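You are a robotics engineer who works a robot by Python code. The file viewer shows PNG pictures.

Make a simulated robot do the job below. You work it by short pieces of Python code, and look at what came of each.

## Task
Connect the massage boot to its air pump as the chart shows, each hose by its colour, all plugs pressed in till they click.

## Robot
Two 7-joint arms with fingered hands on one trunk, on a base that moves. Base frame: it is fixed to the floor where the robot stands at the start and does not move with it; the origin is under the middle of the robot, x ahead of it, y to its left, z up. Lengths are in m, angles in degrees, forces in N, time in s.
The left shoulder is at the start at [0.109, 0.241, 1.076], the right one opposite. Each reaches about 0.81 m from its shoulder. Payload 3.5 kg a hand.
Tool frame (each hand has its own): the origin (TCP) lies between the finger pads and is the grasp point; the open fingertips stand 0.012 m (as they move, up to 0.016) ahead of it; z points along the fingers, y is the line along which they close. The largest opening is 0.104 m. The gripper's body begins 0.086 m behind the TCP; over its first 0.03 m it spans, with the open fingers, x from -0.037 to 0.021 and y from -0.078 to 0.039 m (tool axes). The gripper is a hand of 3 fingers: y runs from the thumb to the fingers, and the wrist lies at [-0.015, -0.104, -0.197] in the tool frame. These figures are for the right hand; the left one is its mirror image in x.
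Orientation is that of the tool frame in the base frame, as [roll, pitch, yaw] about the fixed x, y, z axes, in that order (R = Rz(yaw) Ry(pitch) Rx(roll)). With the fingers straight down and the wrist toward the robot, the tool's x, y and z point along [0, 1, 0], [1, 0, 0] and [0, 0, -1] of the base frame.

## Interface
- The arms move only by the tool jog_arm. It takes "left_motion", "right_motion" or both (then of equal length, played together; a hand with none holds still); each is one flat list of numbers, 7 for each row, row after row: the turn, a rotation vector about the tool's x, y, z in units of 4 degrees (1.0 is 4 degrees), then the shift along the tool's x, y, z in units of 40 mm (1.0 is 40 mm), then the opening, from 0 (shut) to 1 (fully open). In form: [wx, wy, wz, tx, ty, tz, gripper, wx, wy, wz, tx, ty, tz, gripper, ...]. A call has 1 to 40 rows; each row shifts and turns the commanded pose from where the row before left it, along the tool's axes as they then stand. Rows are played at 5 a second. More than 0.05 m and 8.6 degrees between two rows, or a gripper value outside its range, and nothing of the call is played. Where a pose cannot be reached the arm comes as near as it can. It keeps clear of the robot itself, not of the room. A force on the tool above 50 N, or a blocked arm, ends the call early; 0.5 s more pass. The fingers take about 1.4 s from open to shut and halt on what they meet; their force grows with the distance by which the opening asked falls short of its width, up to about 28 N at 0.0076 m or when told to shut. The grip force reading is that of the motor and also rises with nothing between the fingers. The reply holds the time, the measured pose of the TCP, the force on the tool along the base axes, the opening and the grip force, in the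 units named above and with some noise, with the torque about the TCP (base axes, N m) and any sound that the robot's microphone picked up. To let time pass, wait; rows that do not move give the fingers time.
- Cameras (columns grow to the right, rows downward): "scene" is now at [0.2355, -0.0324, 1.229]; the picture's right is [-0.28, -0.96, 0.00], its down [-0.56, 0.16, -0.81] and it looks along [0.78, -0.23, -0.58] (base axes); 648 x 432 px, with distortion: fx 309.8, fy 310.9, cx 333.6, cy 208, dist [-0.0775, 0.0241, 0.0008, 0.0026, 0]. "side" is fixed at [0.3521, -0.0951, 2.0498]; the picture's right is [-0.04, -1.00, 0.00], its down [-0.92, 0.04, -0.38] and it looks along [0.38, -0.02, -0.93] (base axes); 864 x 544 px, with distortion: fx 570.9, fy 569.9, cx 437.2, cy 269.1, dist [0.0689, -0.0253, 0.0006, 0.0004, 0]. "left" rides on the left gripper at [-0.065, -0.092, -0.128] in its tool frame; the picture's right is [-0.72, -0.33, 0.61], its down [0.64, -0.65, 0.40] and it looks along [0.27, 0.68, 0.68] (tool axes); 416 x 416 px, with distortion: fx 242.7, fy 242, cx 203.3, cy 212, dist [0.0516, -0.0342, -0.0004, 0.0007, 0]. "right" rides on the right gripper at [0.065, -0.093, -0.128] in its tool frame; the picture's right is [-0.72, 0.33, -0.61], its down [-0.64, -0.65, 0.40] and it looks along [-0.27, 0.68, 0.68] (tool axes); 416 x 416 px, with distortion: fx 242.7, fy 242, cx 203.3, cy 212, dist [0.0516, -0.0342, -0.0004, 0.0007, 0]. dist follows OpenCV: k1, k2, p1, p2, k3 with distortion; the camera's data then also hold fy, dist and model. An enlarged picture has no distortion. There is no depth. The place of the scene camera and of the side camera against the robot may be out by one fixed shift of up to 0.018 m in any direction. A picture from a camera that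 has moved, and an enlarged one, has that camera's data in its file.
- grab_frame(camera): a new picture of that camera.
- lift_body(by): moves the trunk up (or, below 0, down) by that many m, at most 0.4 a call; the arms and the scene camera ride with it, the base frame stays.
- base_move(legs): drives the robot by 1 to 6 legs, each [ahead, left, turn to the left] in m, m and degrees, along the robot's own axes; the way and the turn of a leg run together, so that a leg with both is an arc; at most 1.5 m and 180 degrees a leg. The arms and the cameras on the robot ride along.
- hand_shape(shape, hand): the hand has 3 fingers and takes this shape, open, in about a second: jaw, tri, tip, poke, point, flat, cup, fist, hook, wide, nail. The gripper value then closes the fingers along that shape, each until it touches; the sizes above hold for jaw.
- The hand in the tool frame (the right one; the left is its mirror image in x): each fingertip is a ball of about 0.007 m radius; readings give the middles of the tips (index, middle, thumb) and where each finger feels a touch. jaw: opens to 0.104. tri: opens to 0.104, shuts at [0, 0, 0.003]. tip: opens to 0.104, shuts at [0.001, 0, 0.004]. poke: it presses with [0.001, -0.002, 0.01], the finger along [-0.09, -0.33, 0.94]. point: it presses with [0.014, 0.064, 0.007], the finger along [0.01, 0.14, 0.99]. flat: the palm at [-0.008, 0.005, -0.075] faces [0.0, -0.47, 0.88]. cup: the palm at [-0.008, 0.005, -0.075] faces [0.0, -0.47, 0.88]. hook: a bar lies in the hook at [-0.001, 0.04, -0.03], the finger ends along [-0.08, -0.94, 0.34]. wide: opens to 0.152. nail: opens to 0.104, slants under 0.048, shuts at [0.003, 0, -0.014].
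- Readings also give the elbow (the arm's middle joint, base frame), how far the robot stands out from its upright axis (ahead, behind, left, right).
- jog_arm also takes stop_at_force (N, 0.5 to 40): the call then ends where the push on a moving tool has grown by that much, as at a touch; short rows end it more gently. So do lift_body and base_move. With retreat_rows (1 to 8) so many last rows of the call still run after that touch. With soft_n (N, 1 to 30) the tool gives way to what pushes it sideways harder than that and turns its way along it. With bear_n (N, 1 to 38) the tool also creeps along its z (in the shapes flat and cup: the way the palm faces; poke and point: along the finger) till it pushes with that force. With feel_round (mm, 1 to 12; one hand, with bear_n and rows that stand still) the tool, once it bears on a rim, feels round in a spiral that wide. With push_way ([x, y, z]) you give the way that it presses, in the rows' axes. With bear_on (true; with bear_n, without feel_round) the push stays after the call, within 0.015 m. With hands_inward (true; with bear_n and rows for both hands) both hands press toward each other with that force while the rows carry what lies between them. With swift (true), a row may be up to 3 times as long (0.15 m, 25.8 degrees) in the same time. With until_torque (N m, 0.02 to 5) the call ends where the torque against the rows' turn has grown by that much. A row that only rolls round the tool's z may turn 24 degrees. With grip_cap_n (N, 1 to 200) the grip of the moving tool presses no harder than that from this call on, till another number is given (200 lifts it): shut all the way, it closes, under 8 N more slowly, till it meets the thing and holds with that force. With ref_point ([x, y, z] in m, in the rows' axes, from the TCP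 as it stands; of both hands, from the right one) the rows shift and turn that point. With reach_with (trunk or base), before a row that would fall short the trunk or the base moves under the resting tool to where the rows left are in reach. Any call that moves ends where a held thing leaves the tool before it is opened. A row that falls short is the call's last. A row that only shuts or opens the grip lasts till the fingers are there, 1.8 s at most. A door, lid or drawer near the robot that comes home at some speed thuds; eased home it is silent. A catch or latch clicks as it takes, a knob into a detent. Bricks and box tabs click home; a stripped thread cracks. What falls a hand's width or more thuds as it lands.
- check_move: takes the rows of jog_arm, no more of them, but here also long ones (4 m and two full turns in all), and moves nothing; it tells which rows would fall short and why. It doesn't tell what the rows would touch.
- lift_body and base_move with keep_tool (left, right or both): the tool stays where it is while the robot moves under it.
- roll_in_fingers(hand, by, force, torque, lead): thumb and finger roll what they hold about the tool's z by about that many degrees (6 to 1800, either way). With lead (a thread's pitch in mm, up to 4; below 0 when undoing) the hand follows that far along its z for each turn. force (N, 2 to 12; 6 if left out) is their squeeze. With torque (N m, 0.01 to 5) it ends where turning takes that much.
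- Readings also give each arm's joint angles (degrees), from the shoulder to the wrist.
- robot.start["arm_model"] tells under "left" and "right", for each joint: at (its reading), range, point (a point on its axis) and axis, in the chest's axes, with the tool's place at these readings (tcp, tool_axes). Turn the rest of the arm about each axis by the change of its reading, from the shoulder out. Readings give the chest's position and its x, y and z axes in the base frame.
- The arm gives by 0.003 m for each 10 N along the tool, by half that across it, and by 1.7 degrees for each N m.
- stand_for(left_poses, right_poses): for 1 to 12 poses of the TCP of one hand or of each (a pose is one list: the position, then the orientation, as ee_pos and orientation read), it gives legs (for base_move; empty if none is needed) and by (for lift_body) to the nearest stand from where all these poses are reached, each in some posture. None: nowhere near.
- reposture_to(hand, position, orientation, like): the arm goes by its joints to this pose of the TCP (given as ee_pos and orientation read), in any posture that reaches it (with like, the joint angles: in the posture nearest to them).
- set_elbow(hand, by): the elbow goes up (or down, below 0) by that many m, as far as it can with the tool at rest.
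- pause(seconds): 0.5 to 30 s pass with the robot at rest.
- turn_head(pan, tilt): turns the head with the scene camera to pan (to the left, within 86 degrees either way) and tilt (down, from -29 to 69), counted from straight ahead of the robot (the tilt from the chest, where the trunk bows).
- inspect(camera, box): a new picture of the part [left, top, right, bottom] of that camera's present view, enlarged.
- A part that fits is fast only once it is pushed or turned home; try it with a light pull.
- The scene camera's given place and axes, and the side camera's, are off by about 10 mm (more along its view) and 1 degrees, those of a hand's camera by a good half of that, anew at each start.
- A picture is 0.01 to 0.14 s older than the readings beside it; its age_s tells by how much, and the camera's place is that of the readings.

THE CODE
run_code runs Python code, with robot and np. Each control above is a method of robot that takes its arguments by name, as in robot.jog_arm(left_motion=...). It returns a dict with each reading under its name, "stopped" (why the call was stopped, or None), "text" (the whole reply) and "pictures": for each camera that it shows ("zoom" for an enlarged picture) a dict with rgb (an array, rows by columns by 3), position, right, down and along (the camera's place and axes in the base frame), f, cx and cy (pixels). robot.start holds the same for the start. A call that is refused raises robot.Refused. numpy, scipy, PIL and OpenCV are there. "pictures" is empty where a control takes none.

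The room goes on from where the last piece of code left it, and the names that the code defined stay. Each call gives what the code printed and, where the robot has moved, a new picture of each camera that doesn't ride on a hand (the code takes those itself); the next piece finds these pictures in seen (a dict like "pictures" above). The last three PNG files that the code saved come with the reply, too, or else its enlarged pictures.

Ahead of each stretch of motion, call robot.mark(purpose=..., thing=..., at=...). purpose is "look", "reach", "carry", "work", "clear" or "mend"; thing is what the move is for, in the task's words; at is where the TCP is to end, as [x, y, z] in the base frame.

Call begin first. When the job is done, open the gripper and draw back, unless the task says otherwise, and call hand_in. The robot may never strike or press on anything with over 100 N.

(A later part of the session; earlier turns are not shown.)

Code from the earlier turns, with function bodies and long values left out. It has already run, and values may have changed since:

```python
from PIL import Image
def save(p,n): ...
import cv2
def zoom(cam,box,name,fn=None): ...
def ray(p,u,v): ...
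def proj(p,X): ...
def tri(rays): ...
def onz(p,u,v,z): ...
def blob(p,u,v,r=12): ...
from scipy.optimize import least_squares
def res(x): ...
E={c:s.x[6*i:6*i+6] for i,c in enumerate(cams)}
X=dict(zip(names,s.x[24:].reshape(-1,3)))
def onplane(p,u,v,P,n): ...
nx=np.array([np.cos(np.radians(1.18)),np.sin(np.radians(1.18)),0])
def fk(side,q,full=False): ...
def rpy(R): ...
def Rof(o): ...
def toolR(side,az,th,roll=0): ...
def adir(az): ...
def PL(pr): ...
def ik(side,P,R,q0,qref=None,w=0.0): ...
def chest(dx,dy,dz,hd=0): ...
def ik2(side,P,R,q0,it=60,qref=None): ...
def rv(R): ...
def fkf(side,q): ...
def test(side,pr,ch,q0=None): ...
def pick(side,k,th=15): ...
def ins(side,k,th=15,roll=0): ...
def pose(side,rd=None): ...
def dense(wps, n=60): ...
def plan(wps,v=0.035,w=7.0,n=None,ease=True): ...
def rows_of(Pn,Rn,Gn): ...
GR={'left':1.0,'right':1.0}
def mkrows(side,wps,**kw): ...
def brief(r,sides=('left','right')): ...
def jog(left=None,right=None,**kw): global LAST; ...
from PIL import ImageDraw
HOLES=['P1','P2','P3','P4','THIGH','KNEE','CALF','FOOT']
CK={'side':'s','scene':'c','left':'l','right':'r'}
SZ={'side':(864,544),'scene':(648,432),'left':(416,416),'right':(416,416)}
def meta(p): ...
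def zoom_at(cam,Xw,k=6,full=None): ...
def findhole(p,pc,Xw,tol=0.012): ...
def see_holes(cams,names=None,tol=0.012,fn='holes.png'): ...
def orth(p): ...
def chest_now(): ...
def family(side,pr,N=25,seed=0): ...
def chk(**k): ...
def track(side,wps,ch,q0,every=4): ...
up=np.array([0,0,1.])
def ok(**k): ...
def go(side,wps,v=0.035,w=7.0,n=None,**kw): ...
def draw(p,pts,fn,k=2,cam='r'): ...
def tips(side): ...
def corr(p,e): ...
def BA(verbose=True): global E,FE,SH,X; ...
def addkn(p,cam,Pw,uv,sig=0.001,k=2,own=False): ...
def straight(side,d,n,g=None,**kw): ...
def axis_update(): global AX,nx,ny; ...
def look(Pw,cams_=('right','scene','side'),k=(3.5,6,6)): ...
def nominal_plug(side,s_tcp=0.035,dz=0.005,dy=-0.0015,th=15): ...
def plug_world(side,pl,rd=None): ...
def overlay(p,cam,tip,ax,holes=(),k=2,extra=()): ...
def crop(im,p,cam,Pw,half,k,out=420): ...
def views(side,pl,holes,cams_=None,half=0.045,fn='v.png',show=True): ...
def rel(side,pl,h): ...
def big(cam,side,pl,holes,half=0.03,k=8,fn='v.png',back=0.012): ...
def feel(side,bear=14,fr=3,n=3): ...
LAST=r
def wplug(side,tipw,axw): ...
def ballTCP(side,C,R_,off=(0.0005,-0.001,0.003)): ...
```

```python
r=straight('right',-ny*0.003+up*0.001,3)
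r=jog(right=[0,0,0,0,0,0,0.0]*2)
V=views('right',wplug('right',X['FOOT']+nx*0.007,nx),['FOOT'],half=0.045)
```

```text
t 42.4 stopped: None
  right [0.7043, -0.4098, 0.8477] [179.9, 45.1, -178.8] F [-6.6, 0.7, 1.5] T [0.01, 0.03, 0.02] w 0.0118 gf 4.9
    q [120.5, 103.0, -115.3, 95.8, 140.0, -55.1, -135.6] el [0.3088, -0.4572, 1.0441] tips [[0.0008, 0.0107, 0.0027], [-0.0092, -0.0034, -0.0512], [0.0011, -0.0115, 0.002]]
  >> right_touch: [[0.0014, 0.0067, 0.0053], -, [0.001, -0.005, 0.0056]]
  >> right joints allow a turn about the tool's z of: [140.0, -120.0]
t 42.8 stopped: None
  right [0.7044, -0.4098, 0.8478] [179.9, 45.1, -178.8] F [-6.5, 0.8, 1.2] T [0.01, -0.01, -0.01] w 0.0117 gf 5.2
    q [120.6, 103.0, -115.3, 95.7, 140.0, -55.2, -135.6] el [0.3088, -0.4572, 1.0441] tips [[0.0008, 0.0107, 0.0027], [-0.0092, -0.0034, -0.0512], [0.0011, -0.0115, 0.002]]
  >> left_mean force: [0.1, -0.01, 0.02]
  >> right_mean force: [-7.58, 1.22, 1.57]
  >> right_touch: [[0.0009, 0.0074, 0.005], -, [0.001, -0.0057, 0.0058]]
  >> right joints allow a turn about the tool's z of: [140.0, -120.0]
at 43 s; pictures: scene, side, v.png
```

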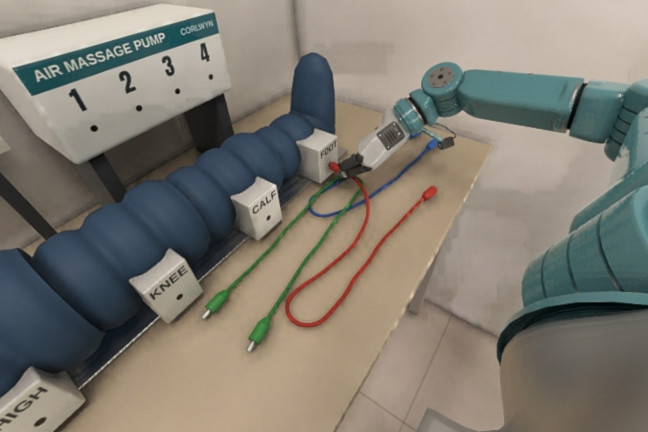

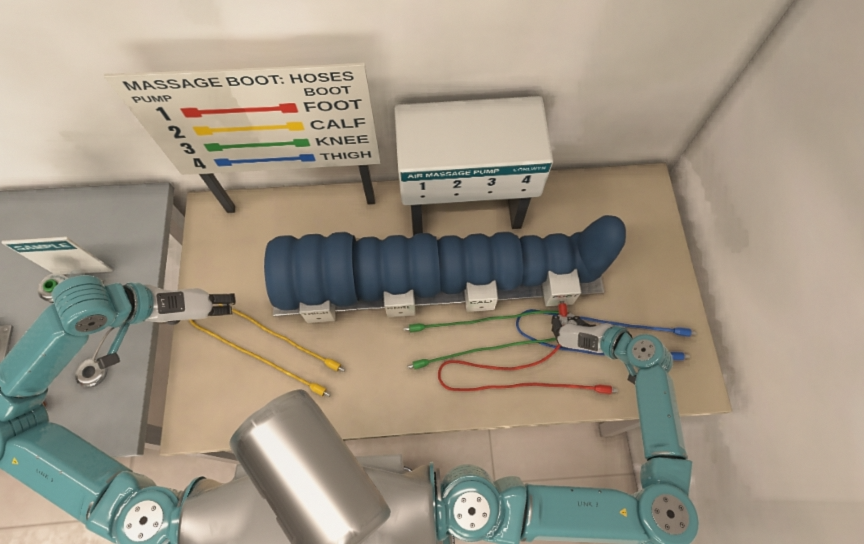

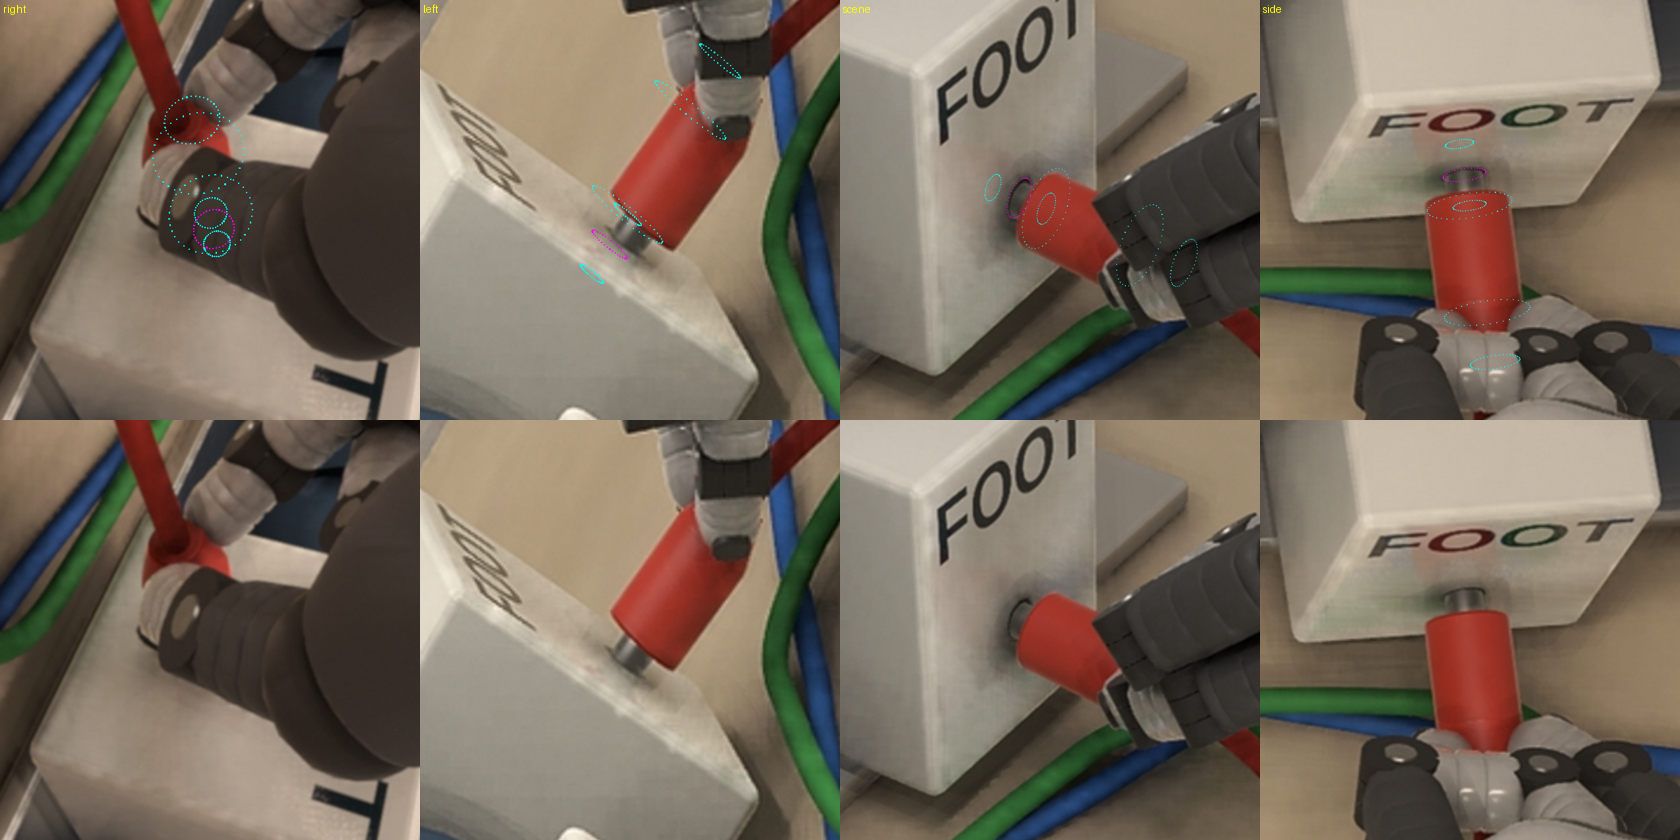

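```python
r=straight('right',-nx*0.004,2,g=0.2)
r=straight('right',-up*0.0042+ny*0.0008-nx*0.001,2,g=0.17)
r=jog(right=[0,0,0,0,0,0,0.0]*3)
V=views('right',wplug('right',X['FOOT']+nx*0.007,nx),['FOOT'],half=0.045)
```

```text
t 43.7 stopped: None
  right [0.7062, -0.4108, 0.8452] [-179.8, 45.2, -178.9] F [0.0, 0.6, 0.2] T [-0.01, 0.03, -0.02] w 0.0198 gf 0.0
    q [120.5, 103.2, -115.4, 95.7, 140.1, -55.0, -136.0] el [0.3095, -0.46, 1.0459] tips [[0.0007, 0.0153, 0.0031], [-0.0092, -0.0034, -0.0512], [0.0022, -0.014, 0.0018]]
  >> right joints allow a turn about the tool's z of: [140.0, -120.0]
t 44.6 stopped: None
  right [0.7044, -0.4119, 0.8424] [-179.8, 45.2, -178.9] F [0.3, 0.5, 0.4] T [0.01, 0.0, -0.02] w 0.0201 gf 9.1
    q [120.3, 103.4, -115.9, 95.8, 140.4, -54.7, -136.7] el [0.3078, -0.4579, 1.0457] tips [[0.0014, 0.0138, 0.0031], [-0.0094, -0.0037, -0.0491], [0.0, -0.0114, 0.0002]]
  >> right_touch: [[0.0004, 0.0094, 0.0038], -, [-0.0011, -0.0043, 0.0028]]
  >> right joints allow a turn about the tool's z of: [140.0, -120.0]
t 45.8 stopped: None
  right [0.7042, -0.4106, 0.842] [-179.8, 45.2, -178.9] F [-3.4, -0.5, 0.4] T [-0.01, -0.01, 0.01] w 0.0126 gf 27.6
    q [120.3, 103.5, -115.8, 95.9, 140.3, -54.8, -136.7] el [0.3075, -0.4607, 1.0449] tips [[0.0014, 0.0117, 0.0025], [-0.008, -0.003, -0.0583], [0.001, -0.0086, 0.0026]]
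  >> left_mean force: [0.2, -0.29, 0.06]
  >> right_mean force: [-1.59, 0.29, 0.14]
  >> right_touch: [[0.0004, 0.0082, 0.0037], -, [0.0005, -0.0039, 0.0037]]
  >> right joints allow a turn about the tool's z of: [140.0, -120.0]
at 46 s; pictures: scene, side, v.png
```

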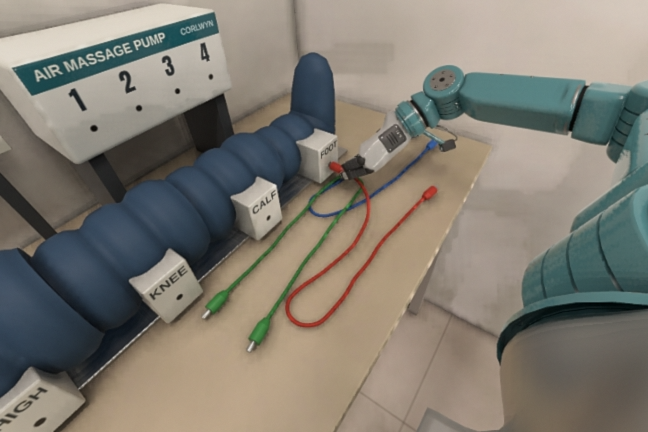

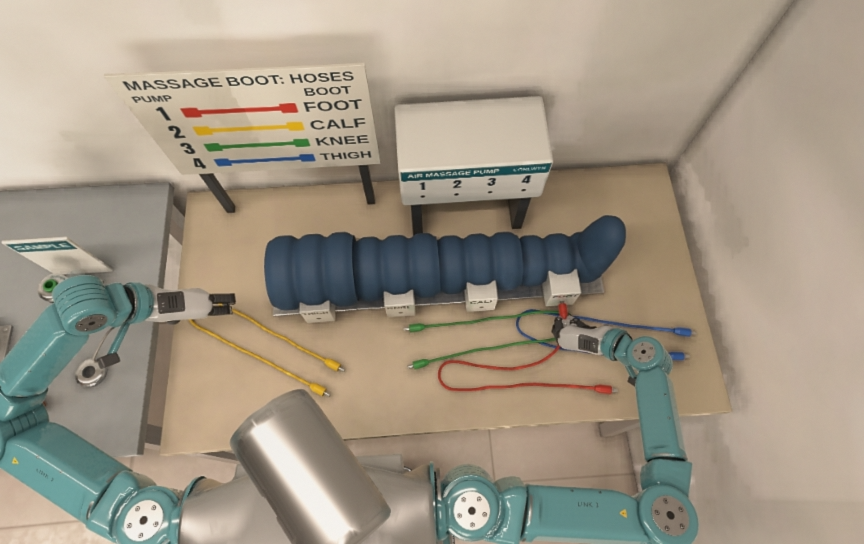

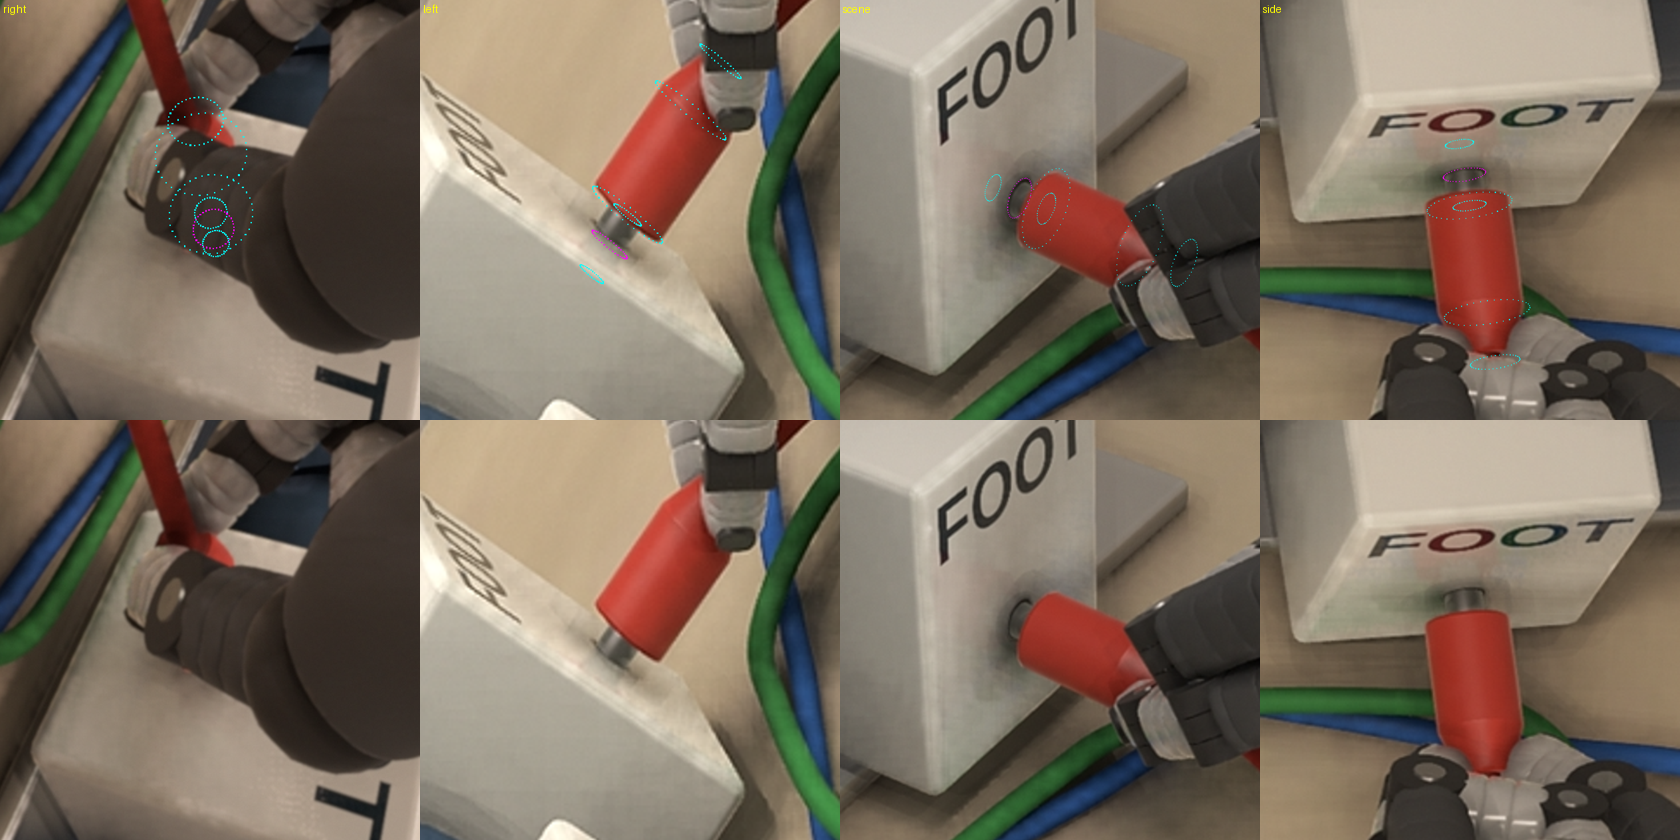

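```python
r=straight('right',nx*0.016+up*0.001-ny*0.0005,10,stop_at_force=24)
V=views('right',wplug('right',X['FOOT']+nx*0.014,nx),['FOOT'],half=0.045)
```

```text
t 48.4 stopped: stopped in row 10 (right hand): the force on the tool changed by as much as was asked; the commanded pose now lies on the row's line, as far along as the tool got
  right [0.7053, -0.4088, 0.8418] [-179.7, 44.5, -178.1] F [-8.3, -1.3, 3.1] T [0.0, 0.0, 0.09] w 0.0101 gf 27.9
    q [119.8, 102.7, -115.3, 95.4, 140.2, -55.2, -136.2] el [0.3146, -0.4591, 1.0462] tips [[0.0014, 0.0117, 0.0025], [-0.0087, -0.0024, -0.0588], [0.0022, -0.0078, 0.0018]]
  >> right_touch: [[-0.0003, 0.0082, 0.0043], -, [0.0012, -0.0025, 0.0031]]
  >> right joints allow a turn about the tool's z of: [140.0, -120.0]
  >> stopped in row 10 (right hand): the force on the tool changed by as much as was asked; the commanded pose now lies on the row's line, as far along as the tool got
at 48 s; pictures: scene, side, v.png
```

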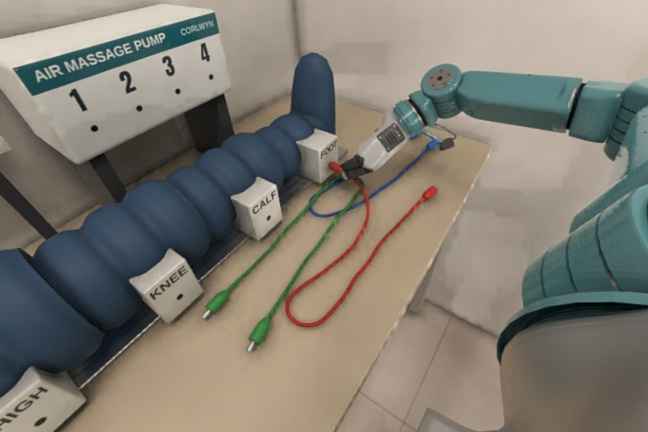

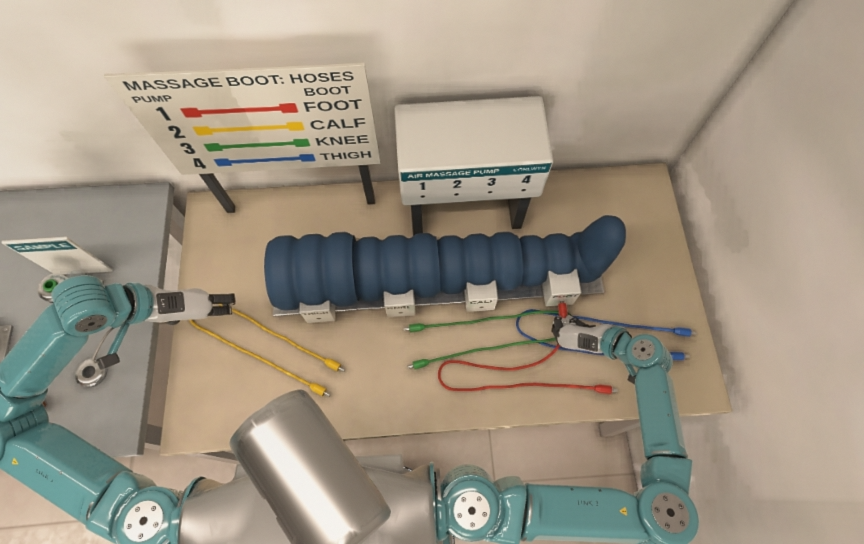

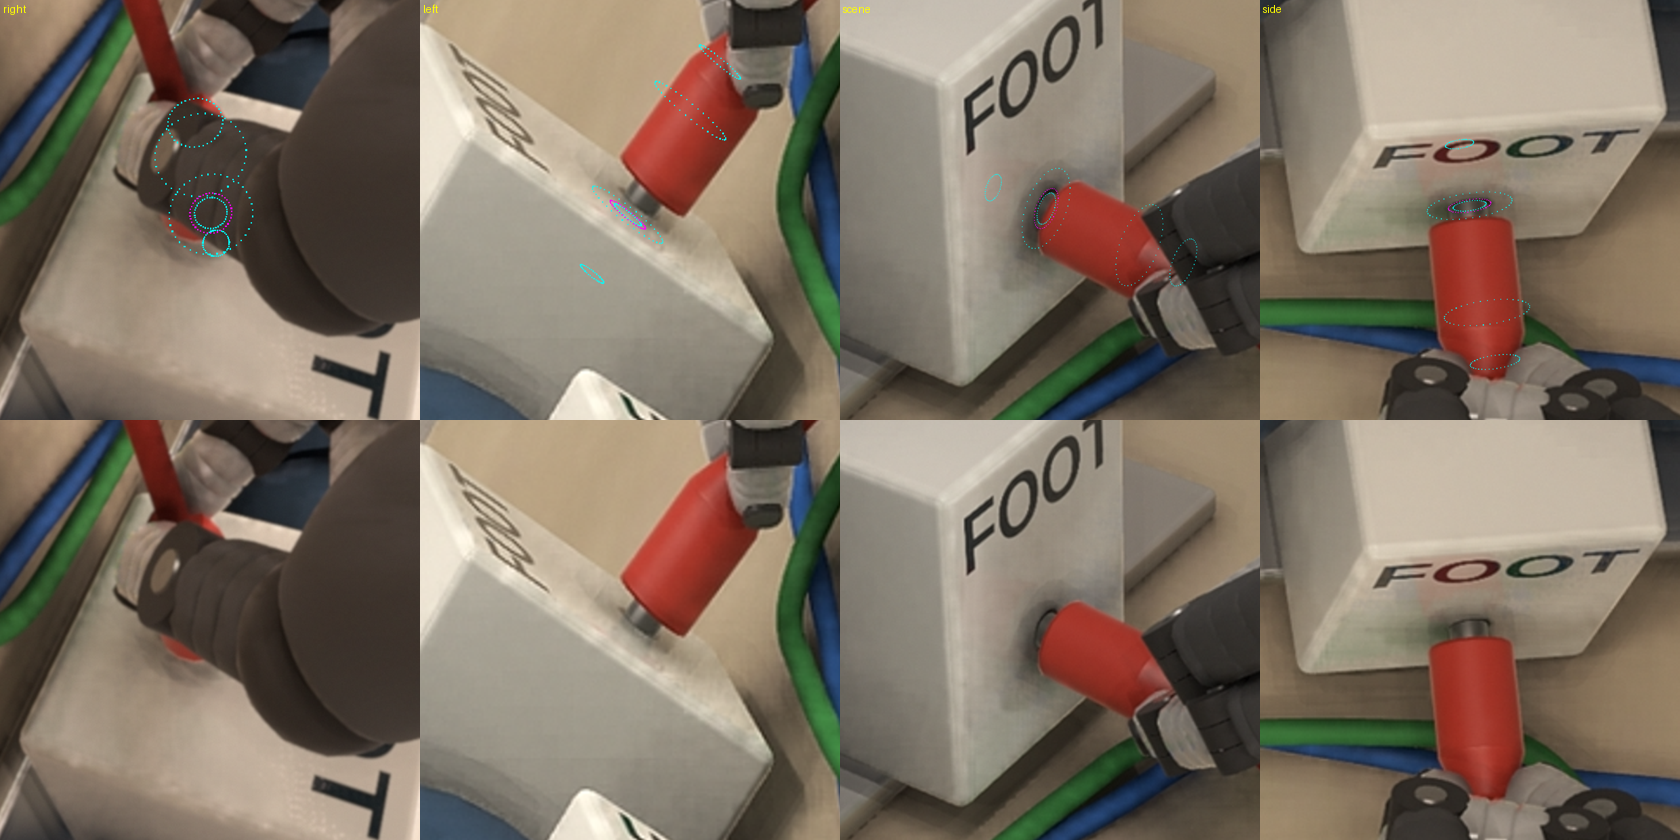

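```python
def still(side,n=3,**kw):
    return jog(**{side:[0,0,0,0,0,0,GR[side]]*n},**kw)
def step(side,d,n=2,hold=3,**kw):
    P_,R_=pose(side);g=GR[side]
    rows=[float(x) for x in [0,0,0]+list(R_.T@np.array(d)/n/0.04)+[g]]*n+[0,0,0,0,0,0,g]*hold
    return jog(**{side:rows},**kw)
r=step('right',-ny*0.0035+up*0.003,3)
V=views('right',wplug('right',X['FOOT']+nx*0.007,nx),['FOOT'],half=0.04)
```

```text
t 49.7 stopped: None
  right [0.7042, -0.4121, 0.8446] [-179.6, 45.0, -178.4] F [-8.9, 2.8, -1.7] T [-0.02, 0.05, 0.11] w 0.0101 gf 28.2
    q [119.9, 103.0, -114.9, 95.3, 140.2, -55.4, -136.3] el [0.311, -0.4565, 1.0471] tips [[0.0014, 0.0117, 0.0025], [-0.0087, -0.0024, -0.0588], [0.0022, -0.0075, 0.0022]]
  >> left_mean force: [0.28, -0.14, -0.15]
  >> right_mean force: [-7.96, 2.04, -1.1]
  >> right_touch: [[-0.0002, 0.0078, 0.0033], -, [0.0008, -0.003, 0.003]]
  >> right joints allow a turn about the tool's z of: [140.0, -120.0]
at 50 s; pictures: scene, side, v.png
```

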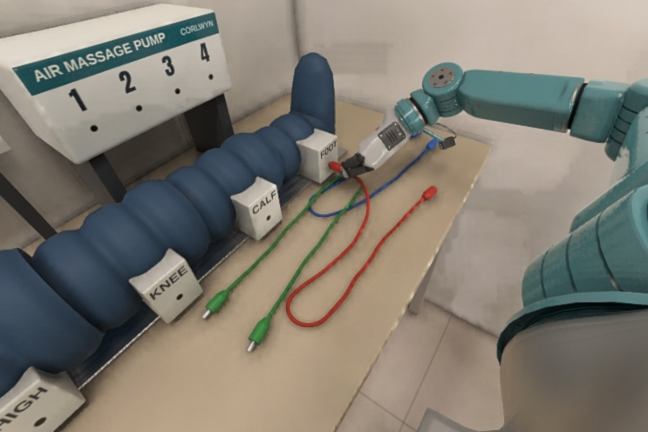

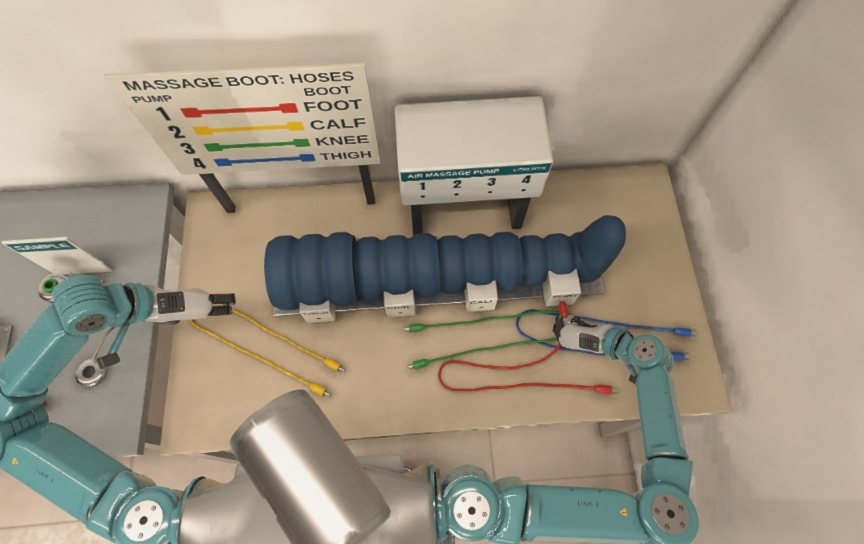

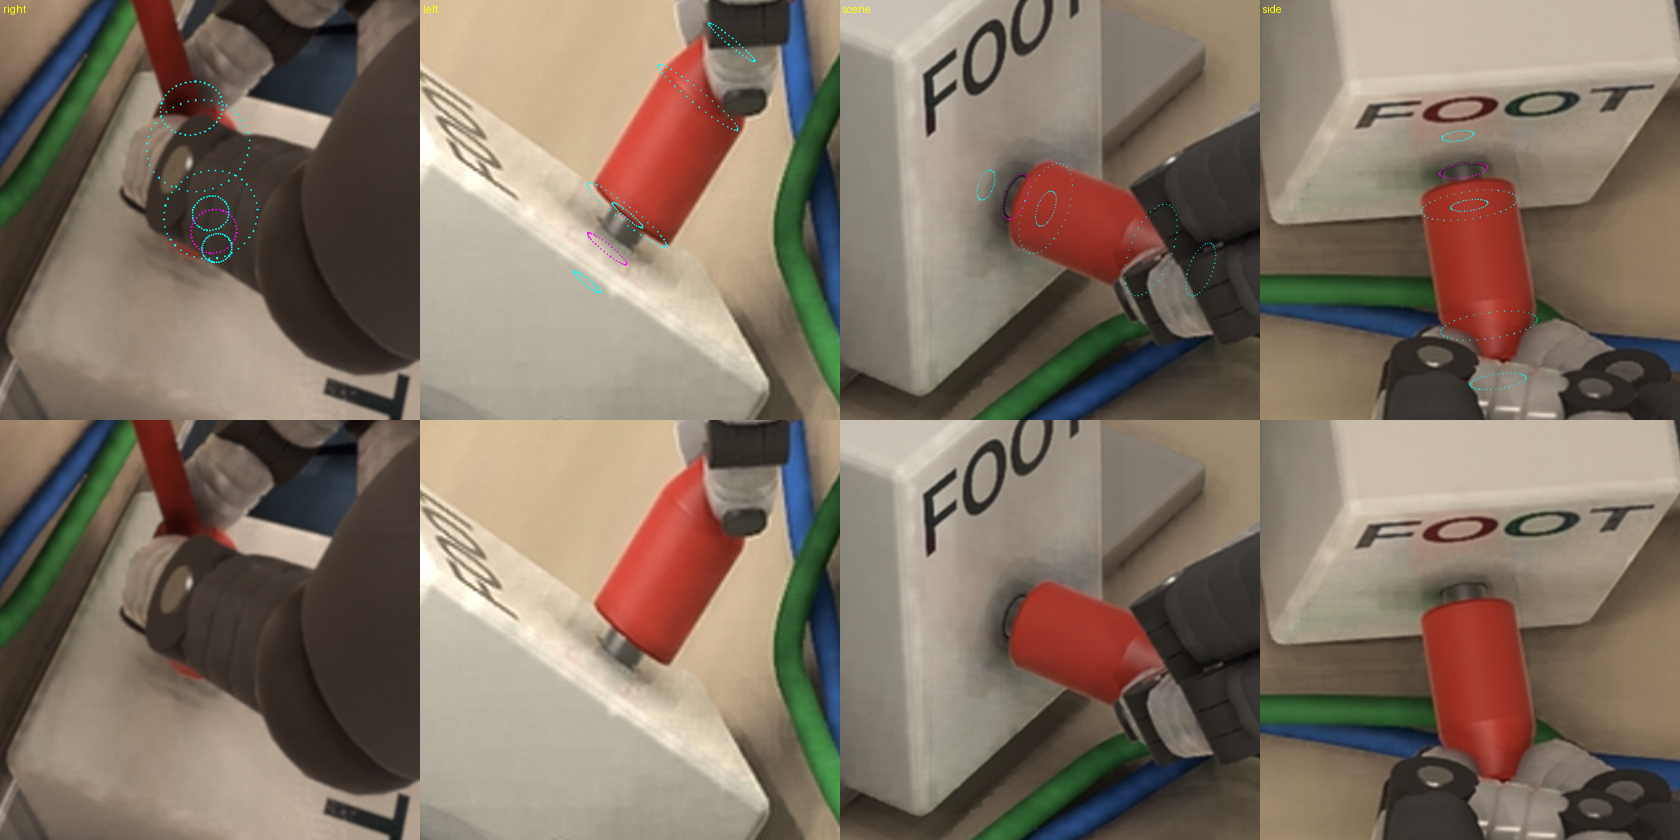

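```python
def press(side,line,dx=0.005,maxn=5,fmax=28,depth=None):
    for i in range(maxn):
        P_,R_=pose(side);e=line-P_;e=e-nx*(e@nx)
        r=step(side,nx*dx+np.clip(e,-0.002,0.002),n=2,hold=2)
        F=np.array(r[side+'_mean force']) if side+'_mean force' in r else np.array(r[side+'_contact_force'])
        if 'click' in r['text'].lower() or r['stopped'] or -F@nx>fmax or r[side+'_grasp_force']<15: break
        if depth is not None and (pose(side)[0]-line)@nx>depth: break
    return r
line=pose('right')[0]+ny*0.0005
r=press('right',line,maxn=2)
V=views('right',wplug('right',X['FOOT']+nx*0.014,nx),['FOOT'],half=0.04)
```

```text
t 50.6 stopped: None
  right [0.7086, -0.4108, 0.8445] [-179.6, 44.9, -178.4] F [-9.6, 1.8, 0.5] T [0.01, 0.05, 0.12] w 0.0101 gf 28.5
    q [119.9, 102.2, -115.1, 94.8, 140.6, -55.1, -136.4] el [0.3152, -0.4584, 1.047] tips [[0.0014, 0.0117, 0.0025], [-0.0087, -0.0024, -0.0588], [0.0022, -0.0075, 0.0022]]
  >> left_mean force: [-0.02, -0.1, -0.27]
  >> right_mean force: [-10.64, 2.17, -0.08]
  >> right_touch: [[0.0007, 0.0083, 0.0035], -, [0.0005, -0.0026, 0.0033]]
  >> right joints allow a turn about the tool's z of: [140.0, -120.0]
  >> heard: snap
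t 51.5 stopped: None
  right [0.7108, -0.4122, 0.8451] [-179.8, 44.7, -178.4] F [-17.2, 2.7, 1.0] T [-0.01, 0.08, 0.13] w 0.0102 gf 27.9
    q [119.8, 101.5, -115.3, 94.0, 141.1, -55.4, -136.6] el [0.317, -0.4603, 1.0468] tips [[0.0014, 0.0117, 0.0025], [-0.0087, -0.0024, -0.0588], [0.0022, -0.0075, 0.0022]]
  >> left_mean force: [0.38, -0.04, 0.22]
  >> right_mean force: [-16.63, 3.28, 0.82]
  >> right_touch: [[0.0013, 0.0084, 0.0042], -, [0.0024, -0.0033, 0.0034]]
  >> right joints allow a turn about the tool's z of: [140.0, -120.0]
at 52 s; pictures: scene, side, v.png
```

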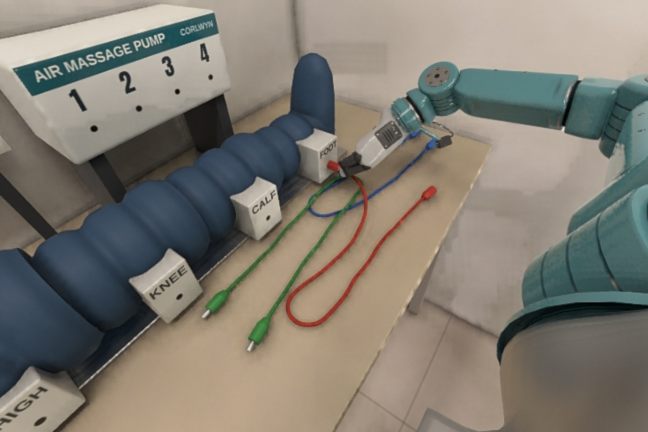

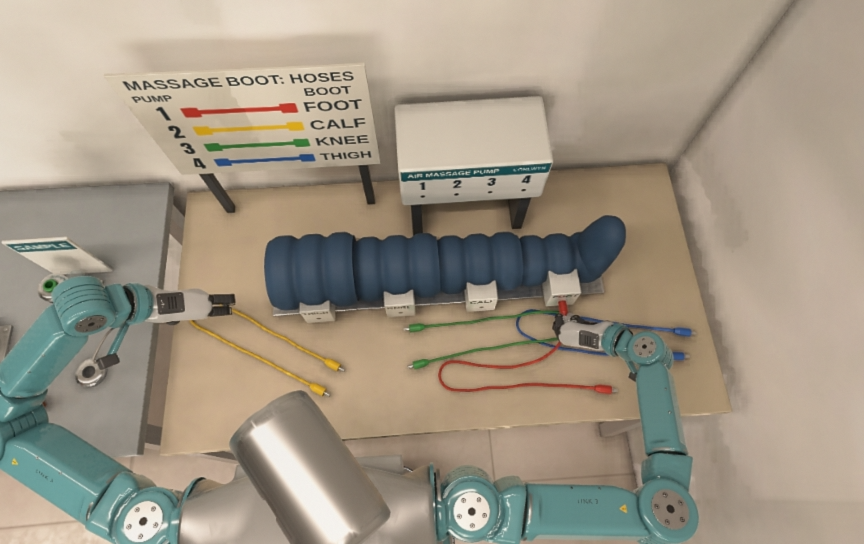

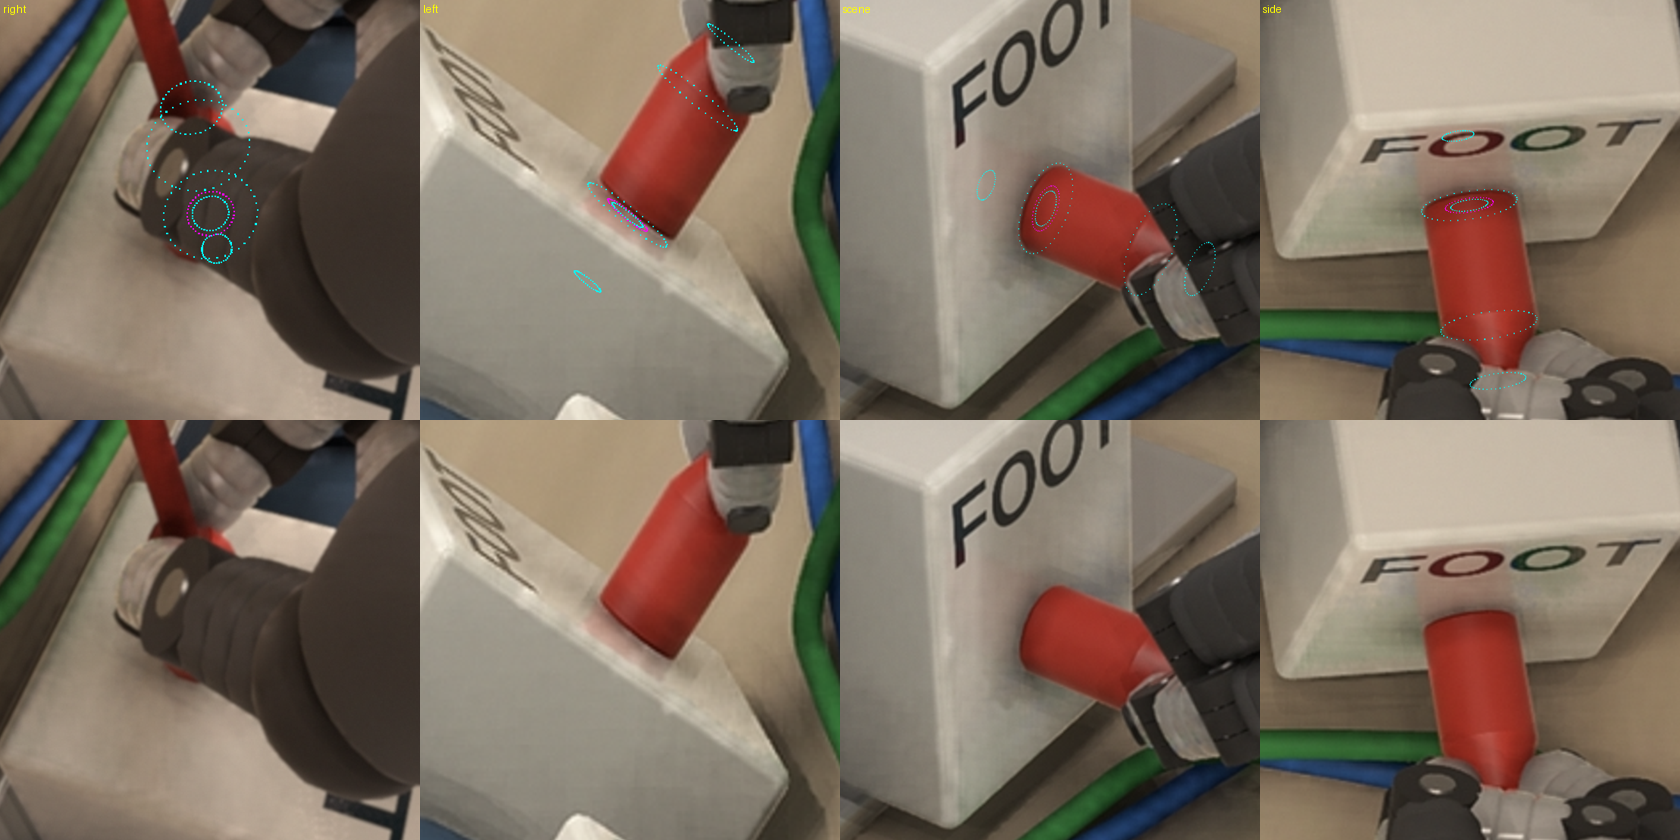

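```python
r=step('right',-nx*0.0125+ny*0.0015,n=3,hold=2)
V=views('right',wplug('right',X['FOOT']+nx*0.014,nx),['FOOT'],half=0.04,cams_=['scene','side'])
```

```text
t 53.0 stopped: None
  right [0.7061, -0.4121, 0.8464] [-179.5, 45.4, -178.6] F [-0.5, 1.3, 0.4] T [0.01, -0.01, 0.01] w 0.0076 gf 5.3
    q [119.6, 103.1, -114.5, 95.7, 140.2, -54.8, -136.3] el [0.3095, -0.4586, 1.0453] tips [[0.0024, 0.0116, 0.0042], [-0.0073, -0.0029, -0.0571], [0.0011, -0.0077, 0.0024]]
  >> left_mean force: [-0.18, -0.16, -0.14]
  >> right_mean force: [1.87, 1.32, -0.09]
  >> right_touch: [[0.0009, 0.0077, 0.0062], -, [-0.001, -0.0028, 0.0048]]
  >> right joints allow a turn about the tool's z of: [140.0, -120.0]
at 53 s; pictures: scene, side, v.png
```

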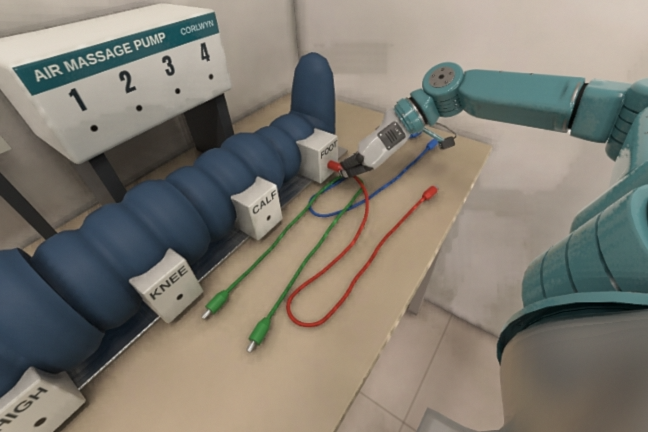

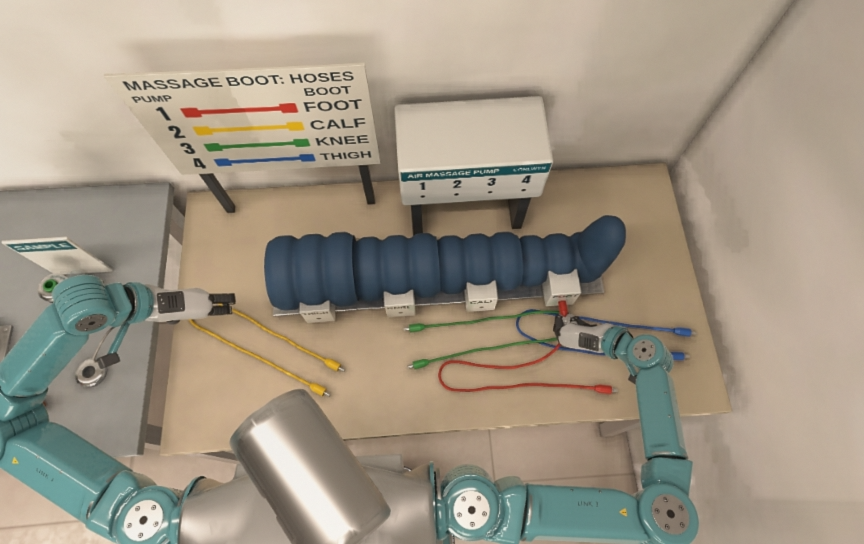

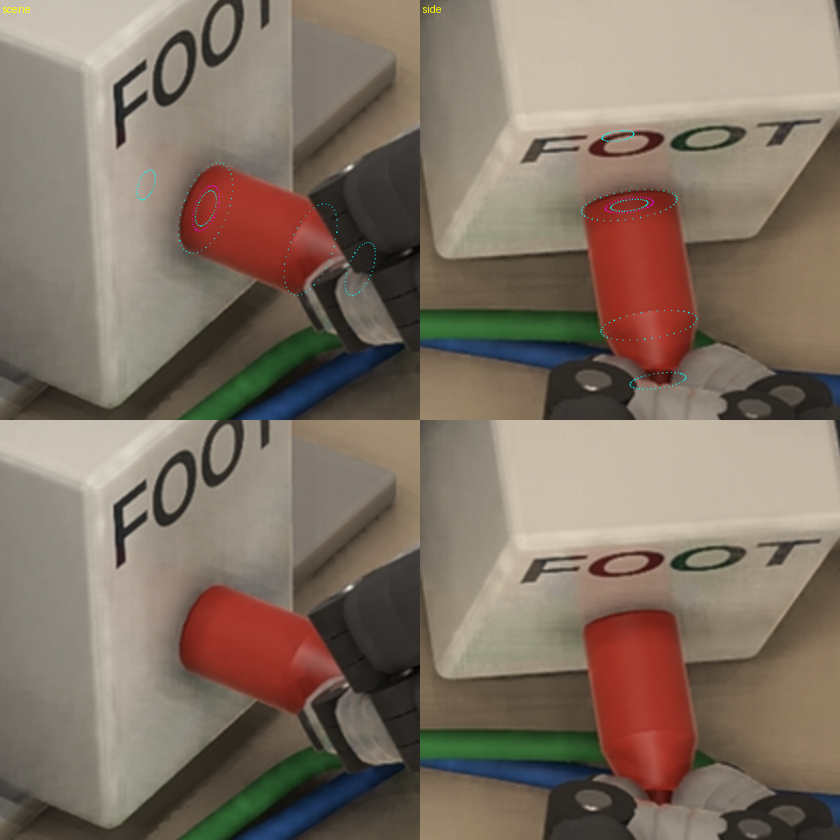

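```python
PROF=[(0,0.003),(0.0138,0.0036),(0.0138,0.0087),(0.0365,0.0087),(0.048,0.0055)]
HUE={'R':3,'Y':46,'G':112,'B':217}
def cscore(rgb,col):
    f=cv2.GaussianBlur(rgb.astype(np.float32),(0,0),0.7);r_,g_,b_=f[...,0],f[...,1],f[...,2];s=r_+g_+b_+15
    if col=='R': return ((r_-g_)/s-0.23)*5
    if col=='G': return ((g_-r_)/s-0.06)*6
    if col=='B': return ((b_-r_)/s-0.10)*4
    if col=='Y': return ((g_-b_)/s-0.21)*6
def projN(pc,P):
    d=P-pc['position'];z=d@pc['along'];return np.c_[pc['cx']+pc['f']*(d@pc['right'])/z,pc['cy']+pc['f']*(d@pc['down'])/z]
TT=np.linspace(0,2*np.pi,48,endpoint=False)
def body_pts(tip,ax):
    u=np.cross(ax,up);u/=np.linalg.norm(u);v=np.cross(ax,u);c=np.outer(np.cos(TT),u)+np.outer(np.sin(TT),v)
    return np.vstack([tip-ax*s_+c*r_ for s_,r_ in PROF[2:]])
from scipy.spatial import ConvexHull
def sdist(pc,tip,ax,pts):
    eq=ConvexHull(projN(pc,body_pts(tip,ax))).equations;return (pts@eq[:,:2].T+eq[:,2]).max(1)
def edge_pts(p,col):
    sc=cscore(p['rgb'],col);out=[]
    for axn in (0,1):
        a_=sc if axn==0 else sc.T;i,j=np.nonzero((a_[:-1]>0)!=(a_[1:]>0));t=a_[i,j]/(a_[i,j]-a_[i+1,j])
        out.append(np.c_[j,i+t] if axn==0 else np.c_[i+t,j])
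    return np.vstack(out)
def unit(az,el): return np.array([np.cos(az)*np.cos(el),np.sin(az)*np.cos(el),np.sin(el)])
def frame_off(cam,near,names=None):
    # angular offset of this camera now, from the free holes that it sees
    if cam=='side': return np.zeros(2)
    full=robot.grab_frame(camera=cam)['pictures'][cam];o=[];w=[]
    for k in names or FREE:
        p=zoom_at(cam,X[k],full=full)
        if p is None: continue
        pc=corr(p,E[CK[cam]]);b=findhole(p,pc,X[k],0.007)
        if b is None: continue
        o.append((b[0]-proj(pc,X[k]))/p['f']*((X[k]-pc['position'])@pc['along']));w.append(1/(0.05+np.linalg.norm(X[k]-near))**2)
    if not o: print(cam,'no holes');return np.zeros(2)
    m=np.average(o,axis=0,weights=w);print(cam,'frame offset mm',(m*1000).round(1),'n',len(o),'spread',(np.std(o,axis=0)*1000).round(1));return m
FREE=[h for h in HOLES if h!='FOOT']
def fit_plug(col,tip0,ax0,cams_,table=False,held=None,offs=True,fn='v.png',half=0.04,gate=0.004,prior=(0.004,8),wts=None):
    mid=tip0-ax0*0.025;D=[]
    for cam in cams_:
        full=robot.grab_frame(camera=cam)['pictures'][cam];dep=(mid-full['position'])@full['along']
        p=zoom_at(cam,mid,k=float(np.clip(SZ[cam][1]*dep/full['f']/0.11,1.5,6)),full=full)
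        if p is None: continue
        pc=corr(p,E[CK[cam]]);sc=p['f']/((mid-pc['position'])@pc['along'])
        if offs and cam!=held:
            o=frame_off(cam,mid);pc['cx']+=o[0]*sc;pc['cy']+=o[1]*sc
        D.append([cam,p,pc,sc,edge_pts(p,col)])
    az0,el0=np.arctan2(ax0[1],ax0[0]),np.arcsin(ax0[2]);x=np.zeros(5)
    def get(x):
        ax=unit(az0+x[3],el0+x[4]*(not table));return mid+x[:3]*[1,1,not table]+ax*0.025,ax
    for g,fs in [(gate,0.001),(gate/2,0.0005),(0.001,0.00025)]:
        tip,ax=get(x);sel=[]
        for cam,p,pc,sc,e in D:
            m=np.abs(sdist(pc,tip,ax,e))<g*sc
            h=projN(pc,np.array([tip-ax*0.048,tip-ax*0.07]));t=np.clip((e-h[0])@(h[1]-h[0])/((h[1]-h[0])@(h[1]-h[0])),0,1)
            m&=np.linalg.norm(e-h[0]-np.outer(t,h[1]-h[0]),axis=1)>0.0048*sc
            if held:
                P_,R_=pose(held)
                for t_,dv in zip([LAST[held+'_fingertips'][i] for i in (0,2)],[(0,.6,-.8),(0,-.6,-.8)]):
                    for l in np.arange(0,0.03,0.004):
                        C=P_+R_@(np.array(t_)+np.array(dv)*l);m&=np.linalg.norm(e-projN(pc,C[None]),axis=1)>0.0085*sc
            sel.append(e[m])
        def f(x):
            tip,ax=get(x);r=[]
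            for (cam,p,pc,sc,e),q in zip(D,sel):
                if len(q): d=sdist(pc,tip,ax,q)/sc/fs;r.append(np.sign(d)*np.sqrt(np.log1p(d*d))*np.sqrt(400/sc)*(wts or {}).get(cam,1))
            return np.concatenate(r+[x[:3]/prior[0],x[3:]/np.radians(prior[1])])
        x=least_squares(f,x,x_scale=[.001]*3+[.02]*2,diff_step=None,max_nfev=25).x
    tip,ax=get(x);M=Image.new('RGB',(420*len(D),420))
    for i,((cam,p,pc,sc,e),q) in enumerate(zip(D,sel)):
        c=projN(pc,(tip-ax*0.02)[None])[0];h=half*sc;k=420/(2*h)
        im=Image.fromarray(p['rgb']).transform((420,420),Image.AFFINE,(1/k,0,c[0]+.5-h,0,1/k,c[1]+.5-h),Image.BICUBIC);d=ImageDraw.Draw(im)
        def dots(uv,colr):
            for u,v in (uv-c+h)*k: d.point([u,v],fill=colr)
        dots(q,'white')
        u=np.cross(ax,up);u/=np.linalg.norm(u);cc=np.outer(np.cos(TT),u)+np.outer(np.sin(TT),np.cross(ax,u))
        for s_,r_ in PROF: dots(projN(pc,tip-ax*s_+cc*r_),'cyan')
        for hn in HOLES: dots(projN(pc,X[hn]+0.0045*(np.outer(np.cos(TT),ny)+np.outer(np.sin(TT),up))),'magenta')
        d.text((3,3),cam,fill='yellow');M.paste(im,(420*i,0))
        if len(q): print(cam,'pts',len(q),'median|d| mm',round(np.median(np.abs(sdist(pc,tip,ax,q)))/sc*1000,2),'bias',round(np.mean(sdist(pc,tip,ax,q))/sc*1000,2))
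    if fn: M.save(fn)
    print('tip',tip,'az',round(np.degrees(np.arctan2(ax[1],ax[0])),1),'el',round(np.degrees(np.arcsin(ax[2])),1));return tip,ax
ZP=0.8095
def side_guess(ut,ur):
    S=corr(robot.grab_frame(camera='side')['pictures']['side'],E['s']);t=onz(S,*ut,ZP);a_=t-onz(S,*ur,ZP);return t,a_/np.linalg.norm(a_)
t0,a0=side_guess((618,391),(595,388))
tipR,axR=fit_plug('R',t0,a0,['side','scene'],table=True)
tipR,axR=fit_plug('R',tipR,axR,['side','scene'],table=True)
```

```text
scene frame offset mm [0.2 0. ] n 7 spread [0. 0.]
side pts 293 median|d| mm 0.12 bias -0.05
scene pts 318 median|d| mm 0.12 bias -0.07
tip [ 0.5484 -0.5067  0.8095] az -99.3 el 0.0
scene frame offset mm [0.2 0. ] n 7 spread [0. 0.]
side pts 291 median|d| mm 0.11 bias -0.05
scene pts 320 median|d| mm 0.1 bias -0.07
tip [ 0.5484 -0.5066  0.8095] az -99.3 el 0.0
at 53 s; pictures: v.png
```

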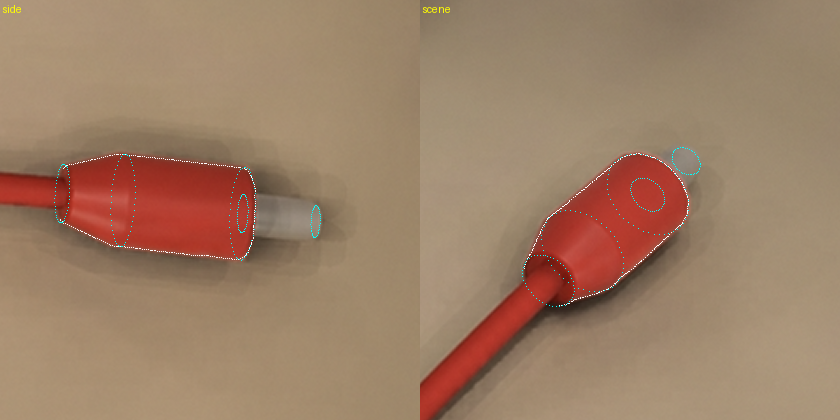

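```python
def azof(ax): return float(np.degrees(np.arctan2(ax[1],ax[0])))
def grasp_pose(side,tip,ax,th=45,s=0.031,z=0.8088):
    R_=toolR(side,azof(ax),th);C=tip-ax*s;C[2]=z
    return ballTCP(side,C,R_,(0.0007,-0.0005,0.0025)),R_
G,Rg=grasp_pose('right',tipR,axR)
robot.mark(purpose='clear',thing='red plug in FOOT socket',at=list(pose('right')[0]+up*0.035-nx*0.015))
jog(right=[0,0,0,0,0,0,0.3])
P0,R0=pose('right')
robot.mark(purpose='reach',thing='second red hose plug',at=list(G))
go('right',[(P0+up*0.03-nx*0.012,R0,0.3),(np.array([0.62,-0.45,0.89]),toolR('right',-50,45),0.33),(G+up*0.04,Rg,0.33),(G+up*0.014,Rg,0.33)],v=0.028,w=7)
tipR,axR=fit_plug('R',tipR,axR,['side','scene','right'],table=True,offs=False)
```

```text
t 54.2 stopped: None
  right [0.7046, -0.412, 0.8452] [-179.5, 45.4, -178.6] F [-0.6, 0.4, -0.4] T [0.02, 0.0, -0.02] w 0.0323 gf 0.1
    q [119.5, 103.1, -114.5, 95.6, 140.2, -54.8, -136.3] el [0.3095, -0.4586, 1.0453] tips [[-0.0006, 0.0231, 0.0044], [-0.0086, -0.0034, -0.0468], [0.0001, -0.0239, 0.0029]]
  >> left_mean force: [0.01, 0.12, 0.08]
  >> right_mean force: [-0.2, 0.63, -0.17]
  >> right joints allow a turn about the tool's z of: [140.0, -120.0]
right hand would fall short: row 14, 15, 16, 17 (row 14: joint 4 at its end (1 is at the shoulder); short by 0.007 m and 3.0 degrees; the last pose is in reach with the trunk moved by 0.05 m; with reach_with the robot looks for a place from which the rows are in reach)
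Traceback (most recent call last):
  File "code50", line 10, in <module>
    go('right',[(P0+up*0.03-nx*0.012,R0,0.3),(np.array([0.62,-0.45,0.89]),toolR('right',-50,45),0.33),(G+up*0.04,Rg,0.33),(G+up*0.014,Rg,0.33)],v=0.028,w=7)
    ~~^^^^^^^^^^^^^^^^^^^^^^^^^^^^^^^^^^^^^^^^^^^^^^^^^^^^^^^^^^^^^^^^^^^^^^^^^^^^^^^^^^^^^^^^^^^^^^^^^^^^^^^^^^^^^^^^^^^^^^^^^^^^^^^^^^^^^^^^^^^^^^^^^^^^^^
  File "code22", line 7, in go
    if not ok(**{side+'_motion':rows}): raise RuntimeError('not in reach')
                                        ^^^^^^^^^^^^^^^^^^^^^^^^^^^^^^^^^^
RuntimeError: not in reach
at 54 s; pictures: scene, side
```

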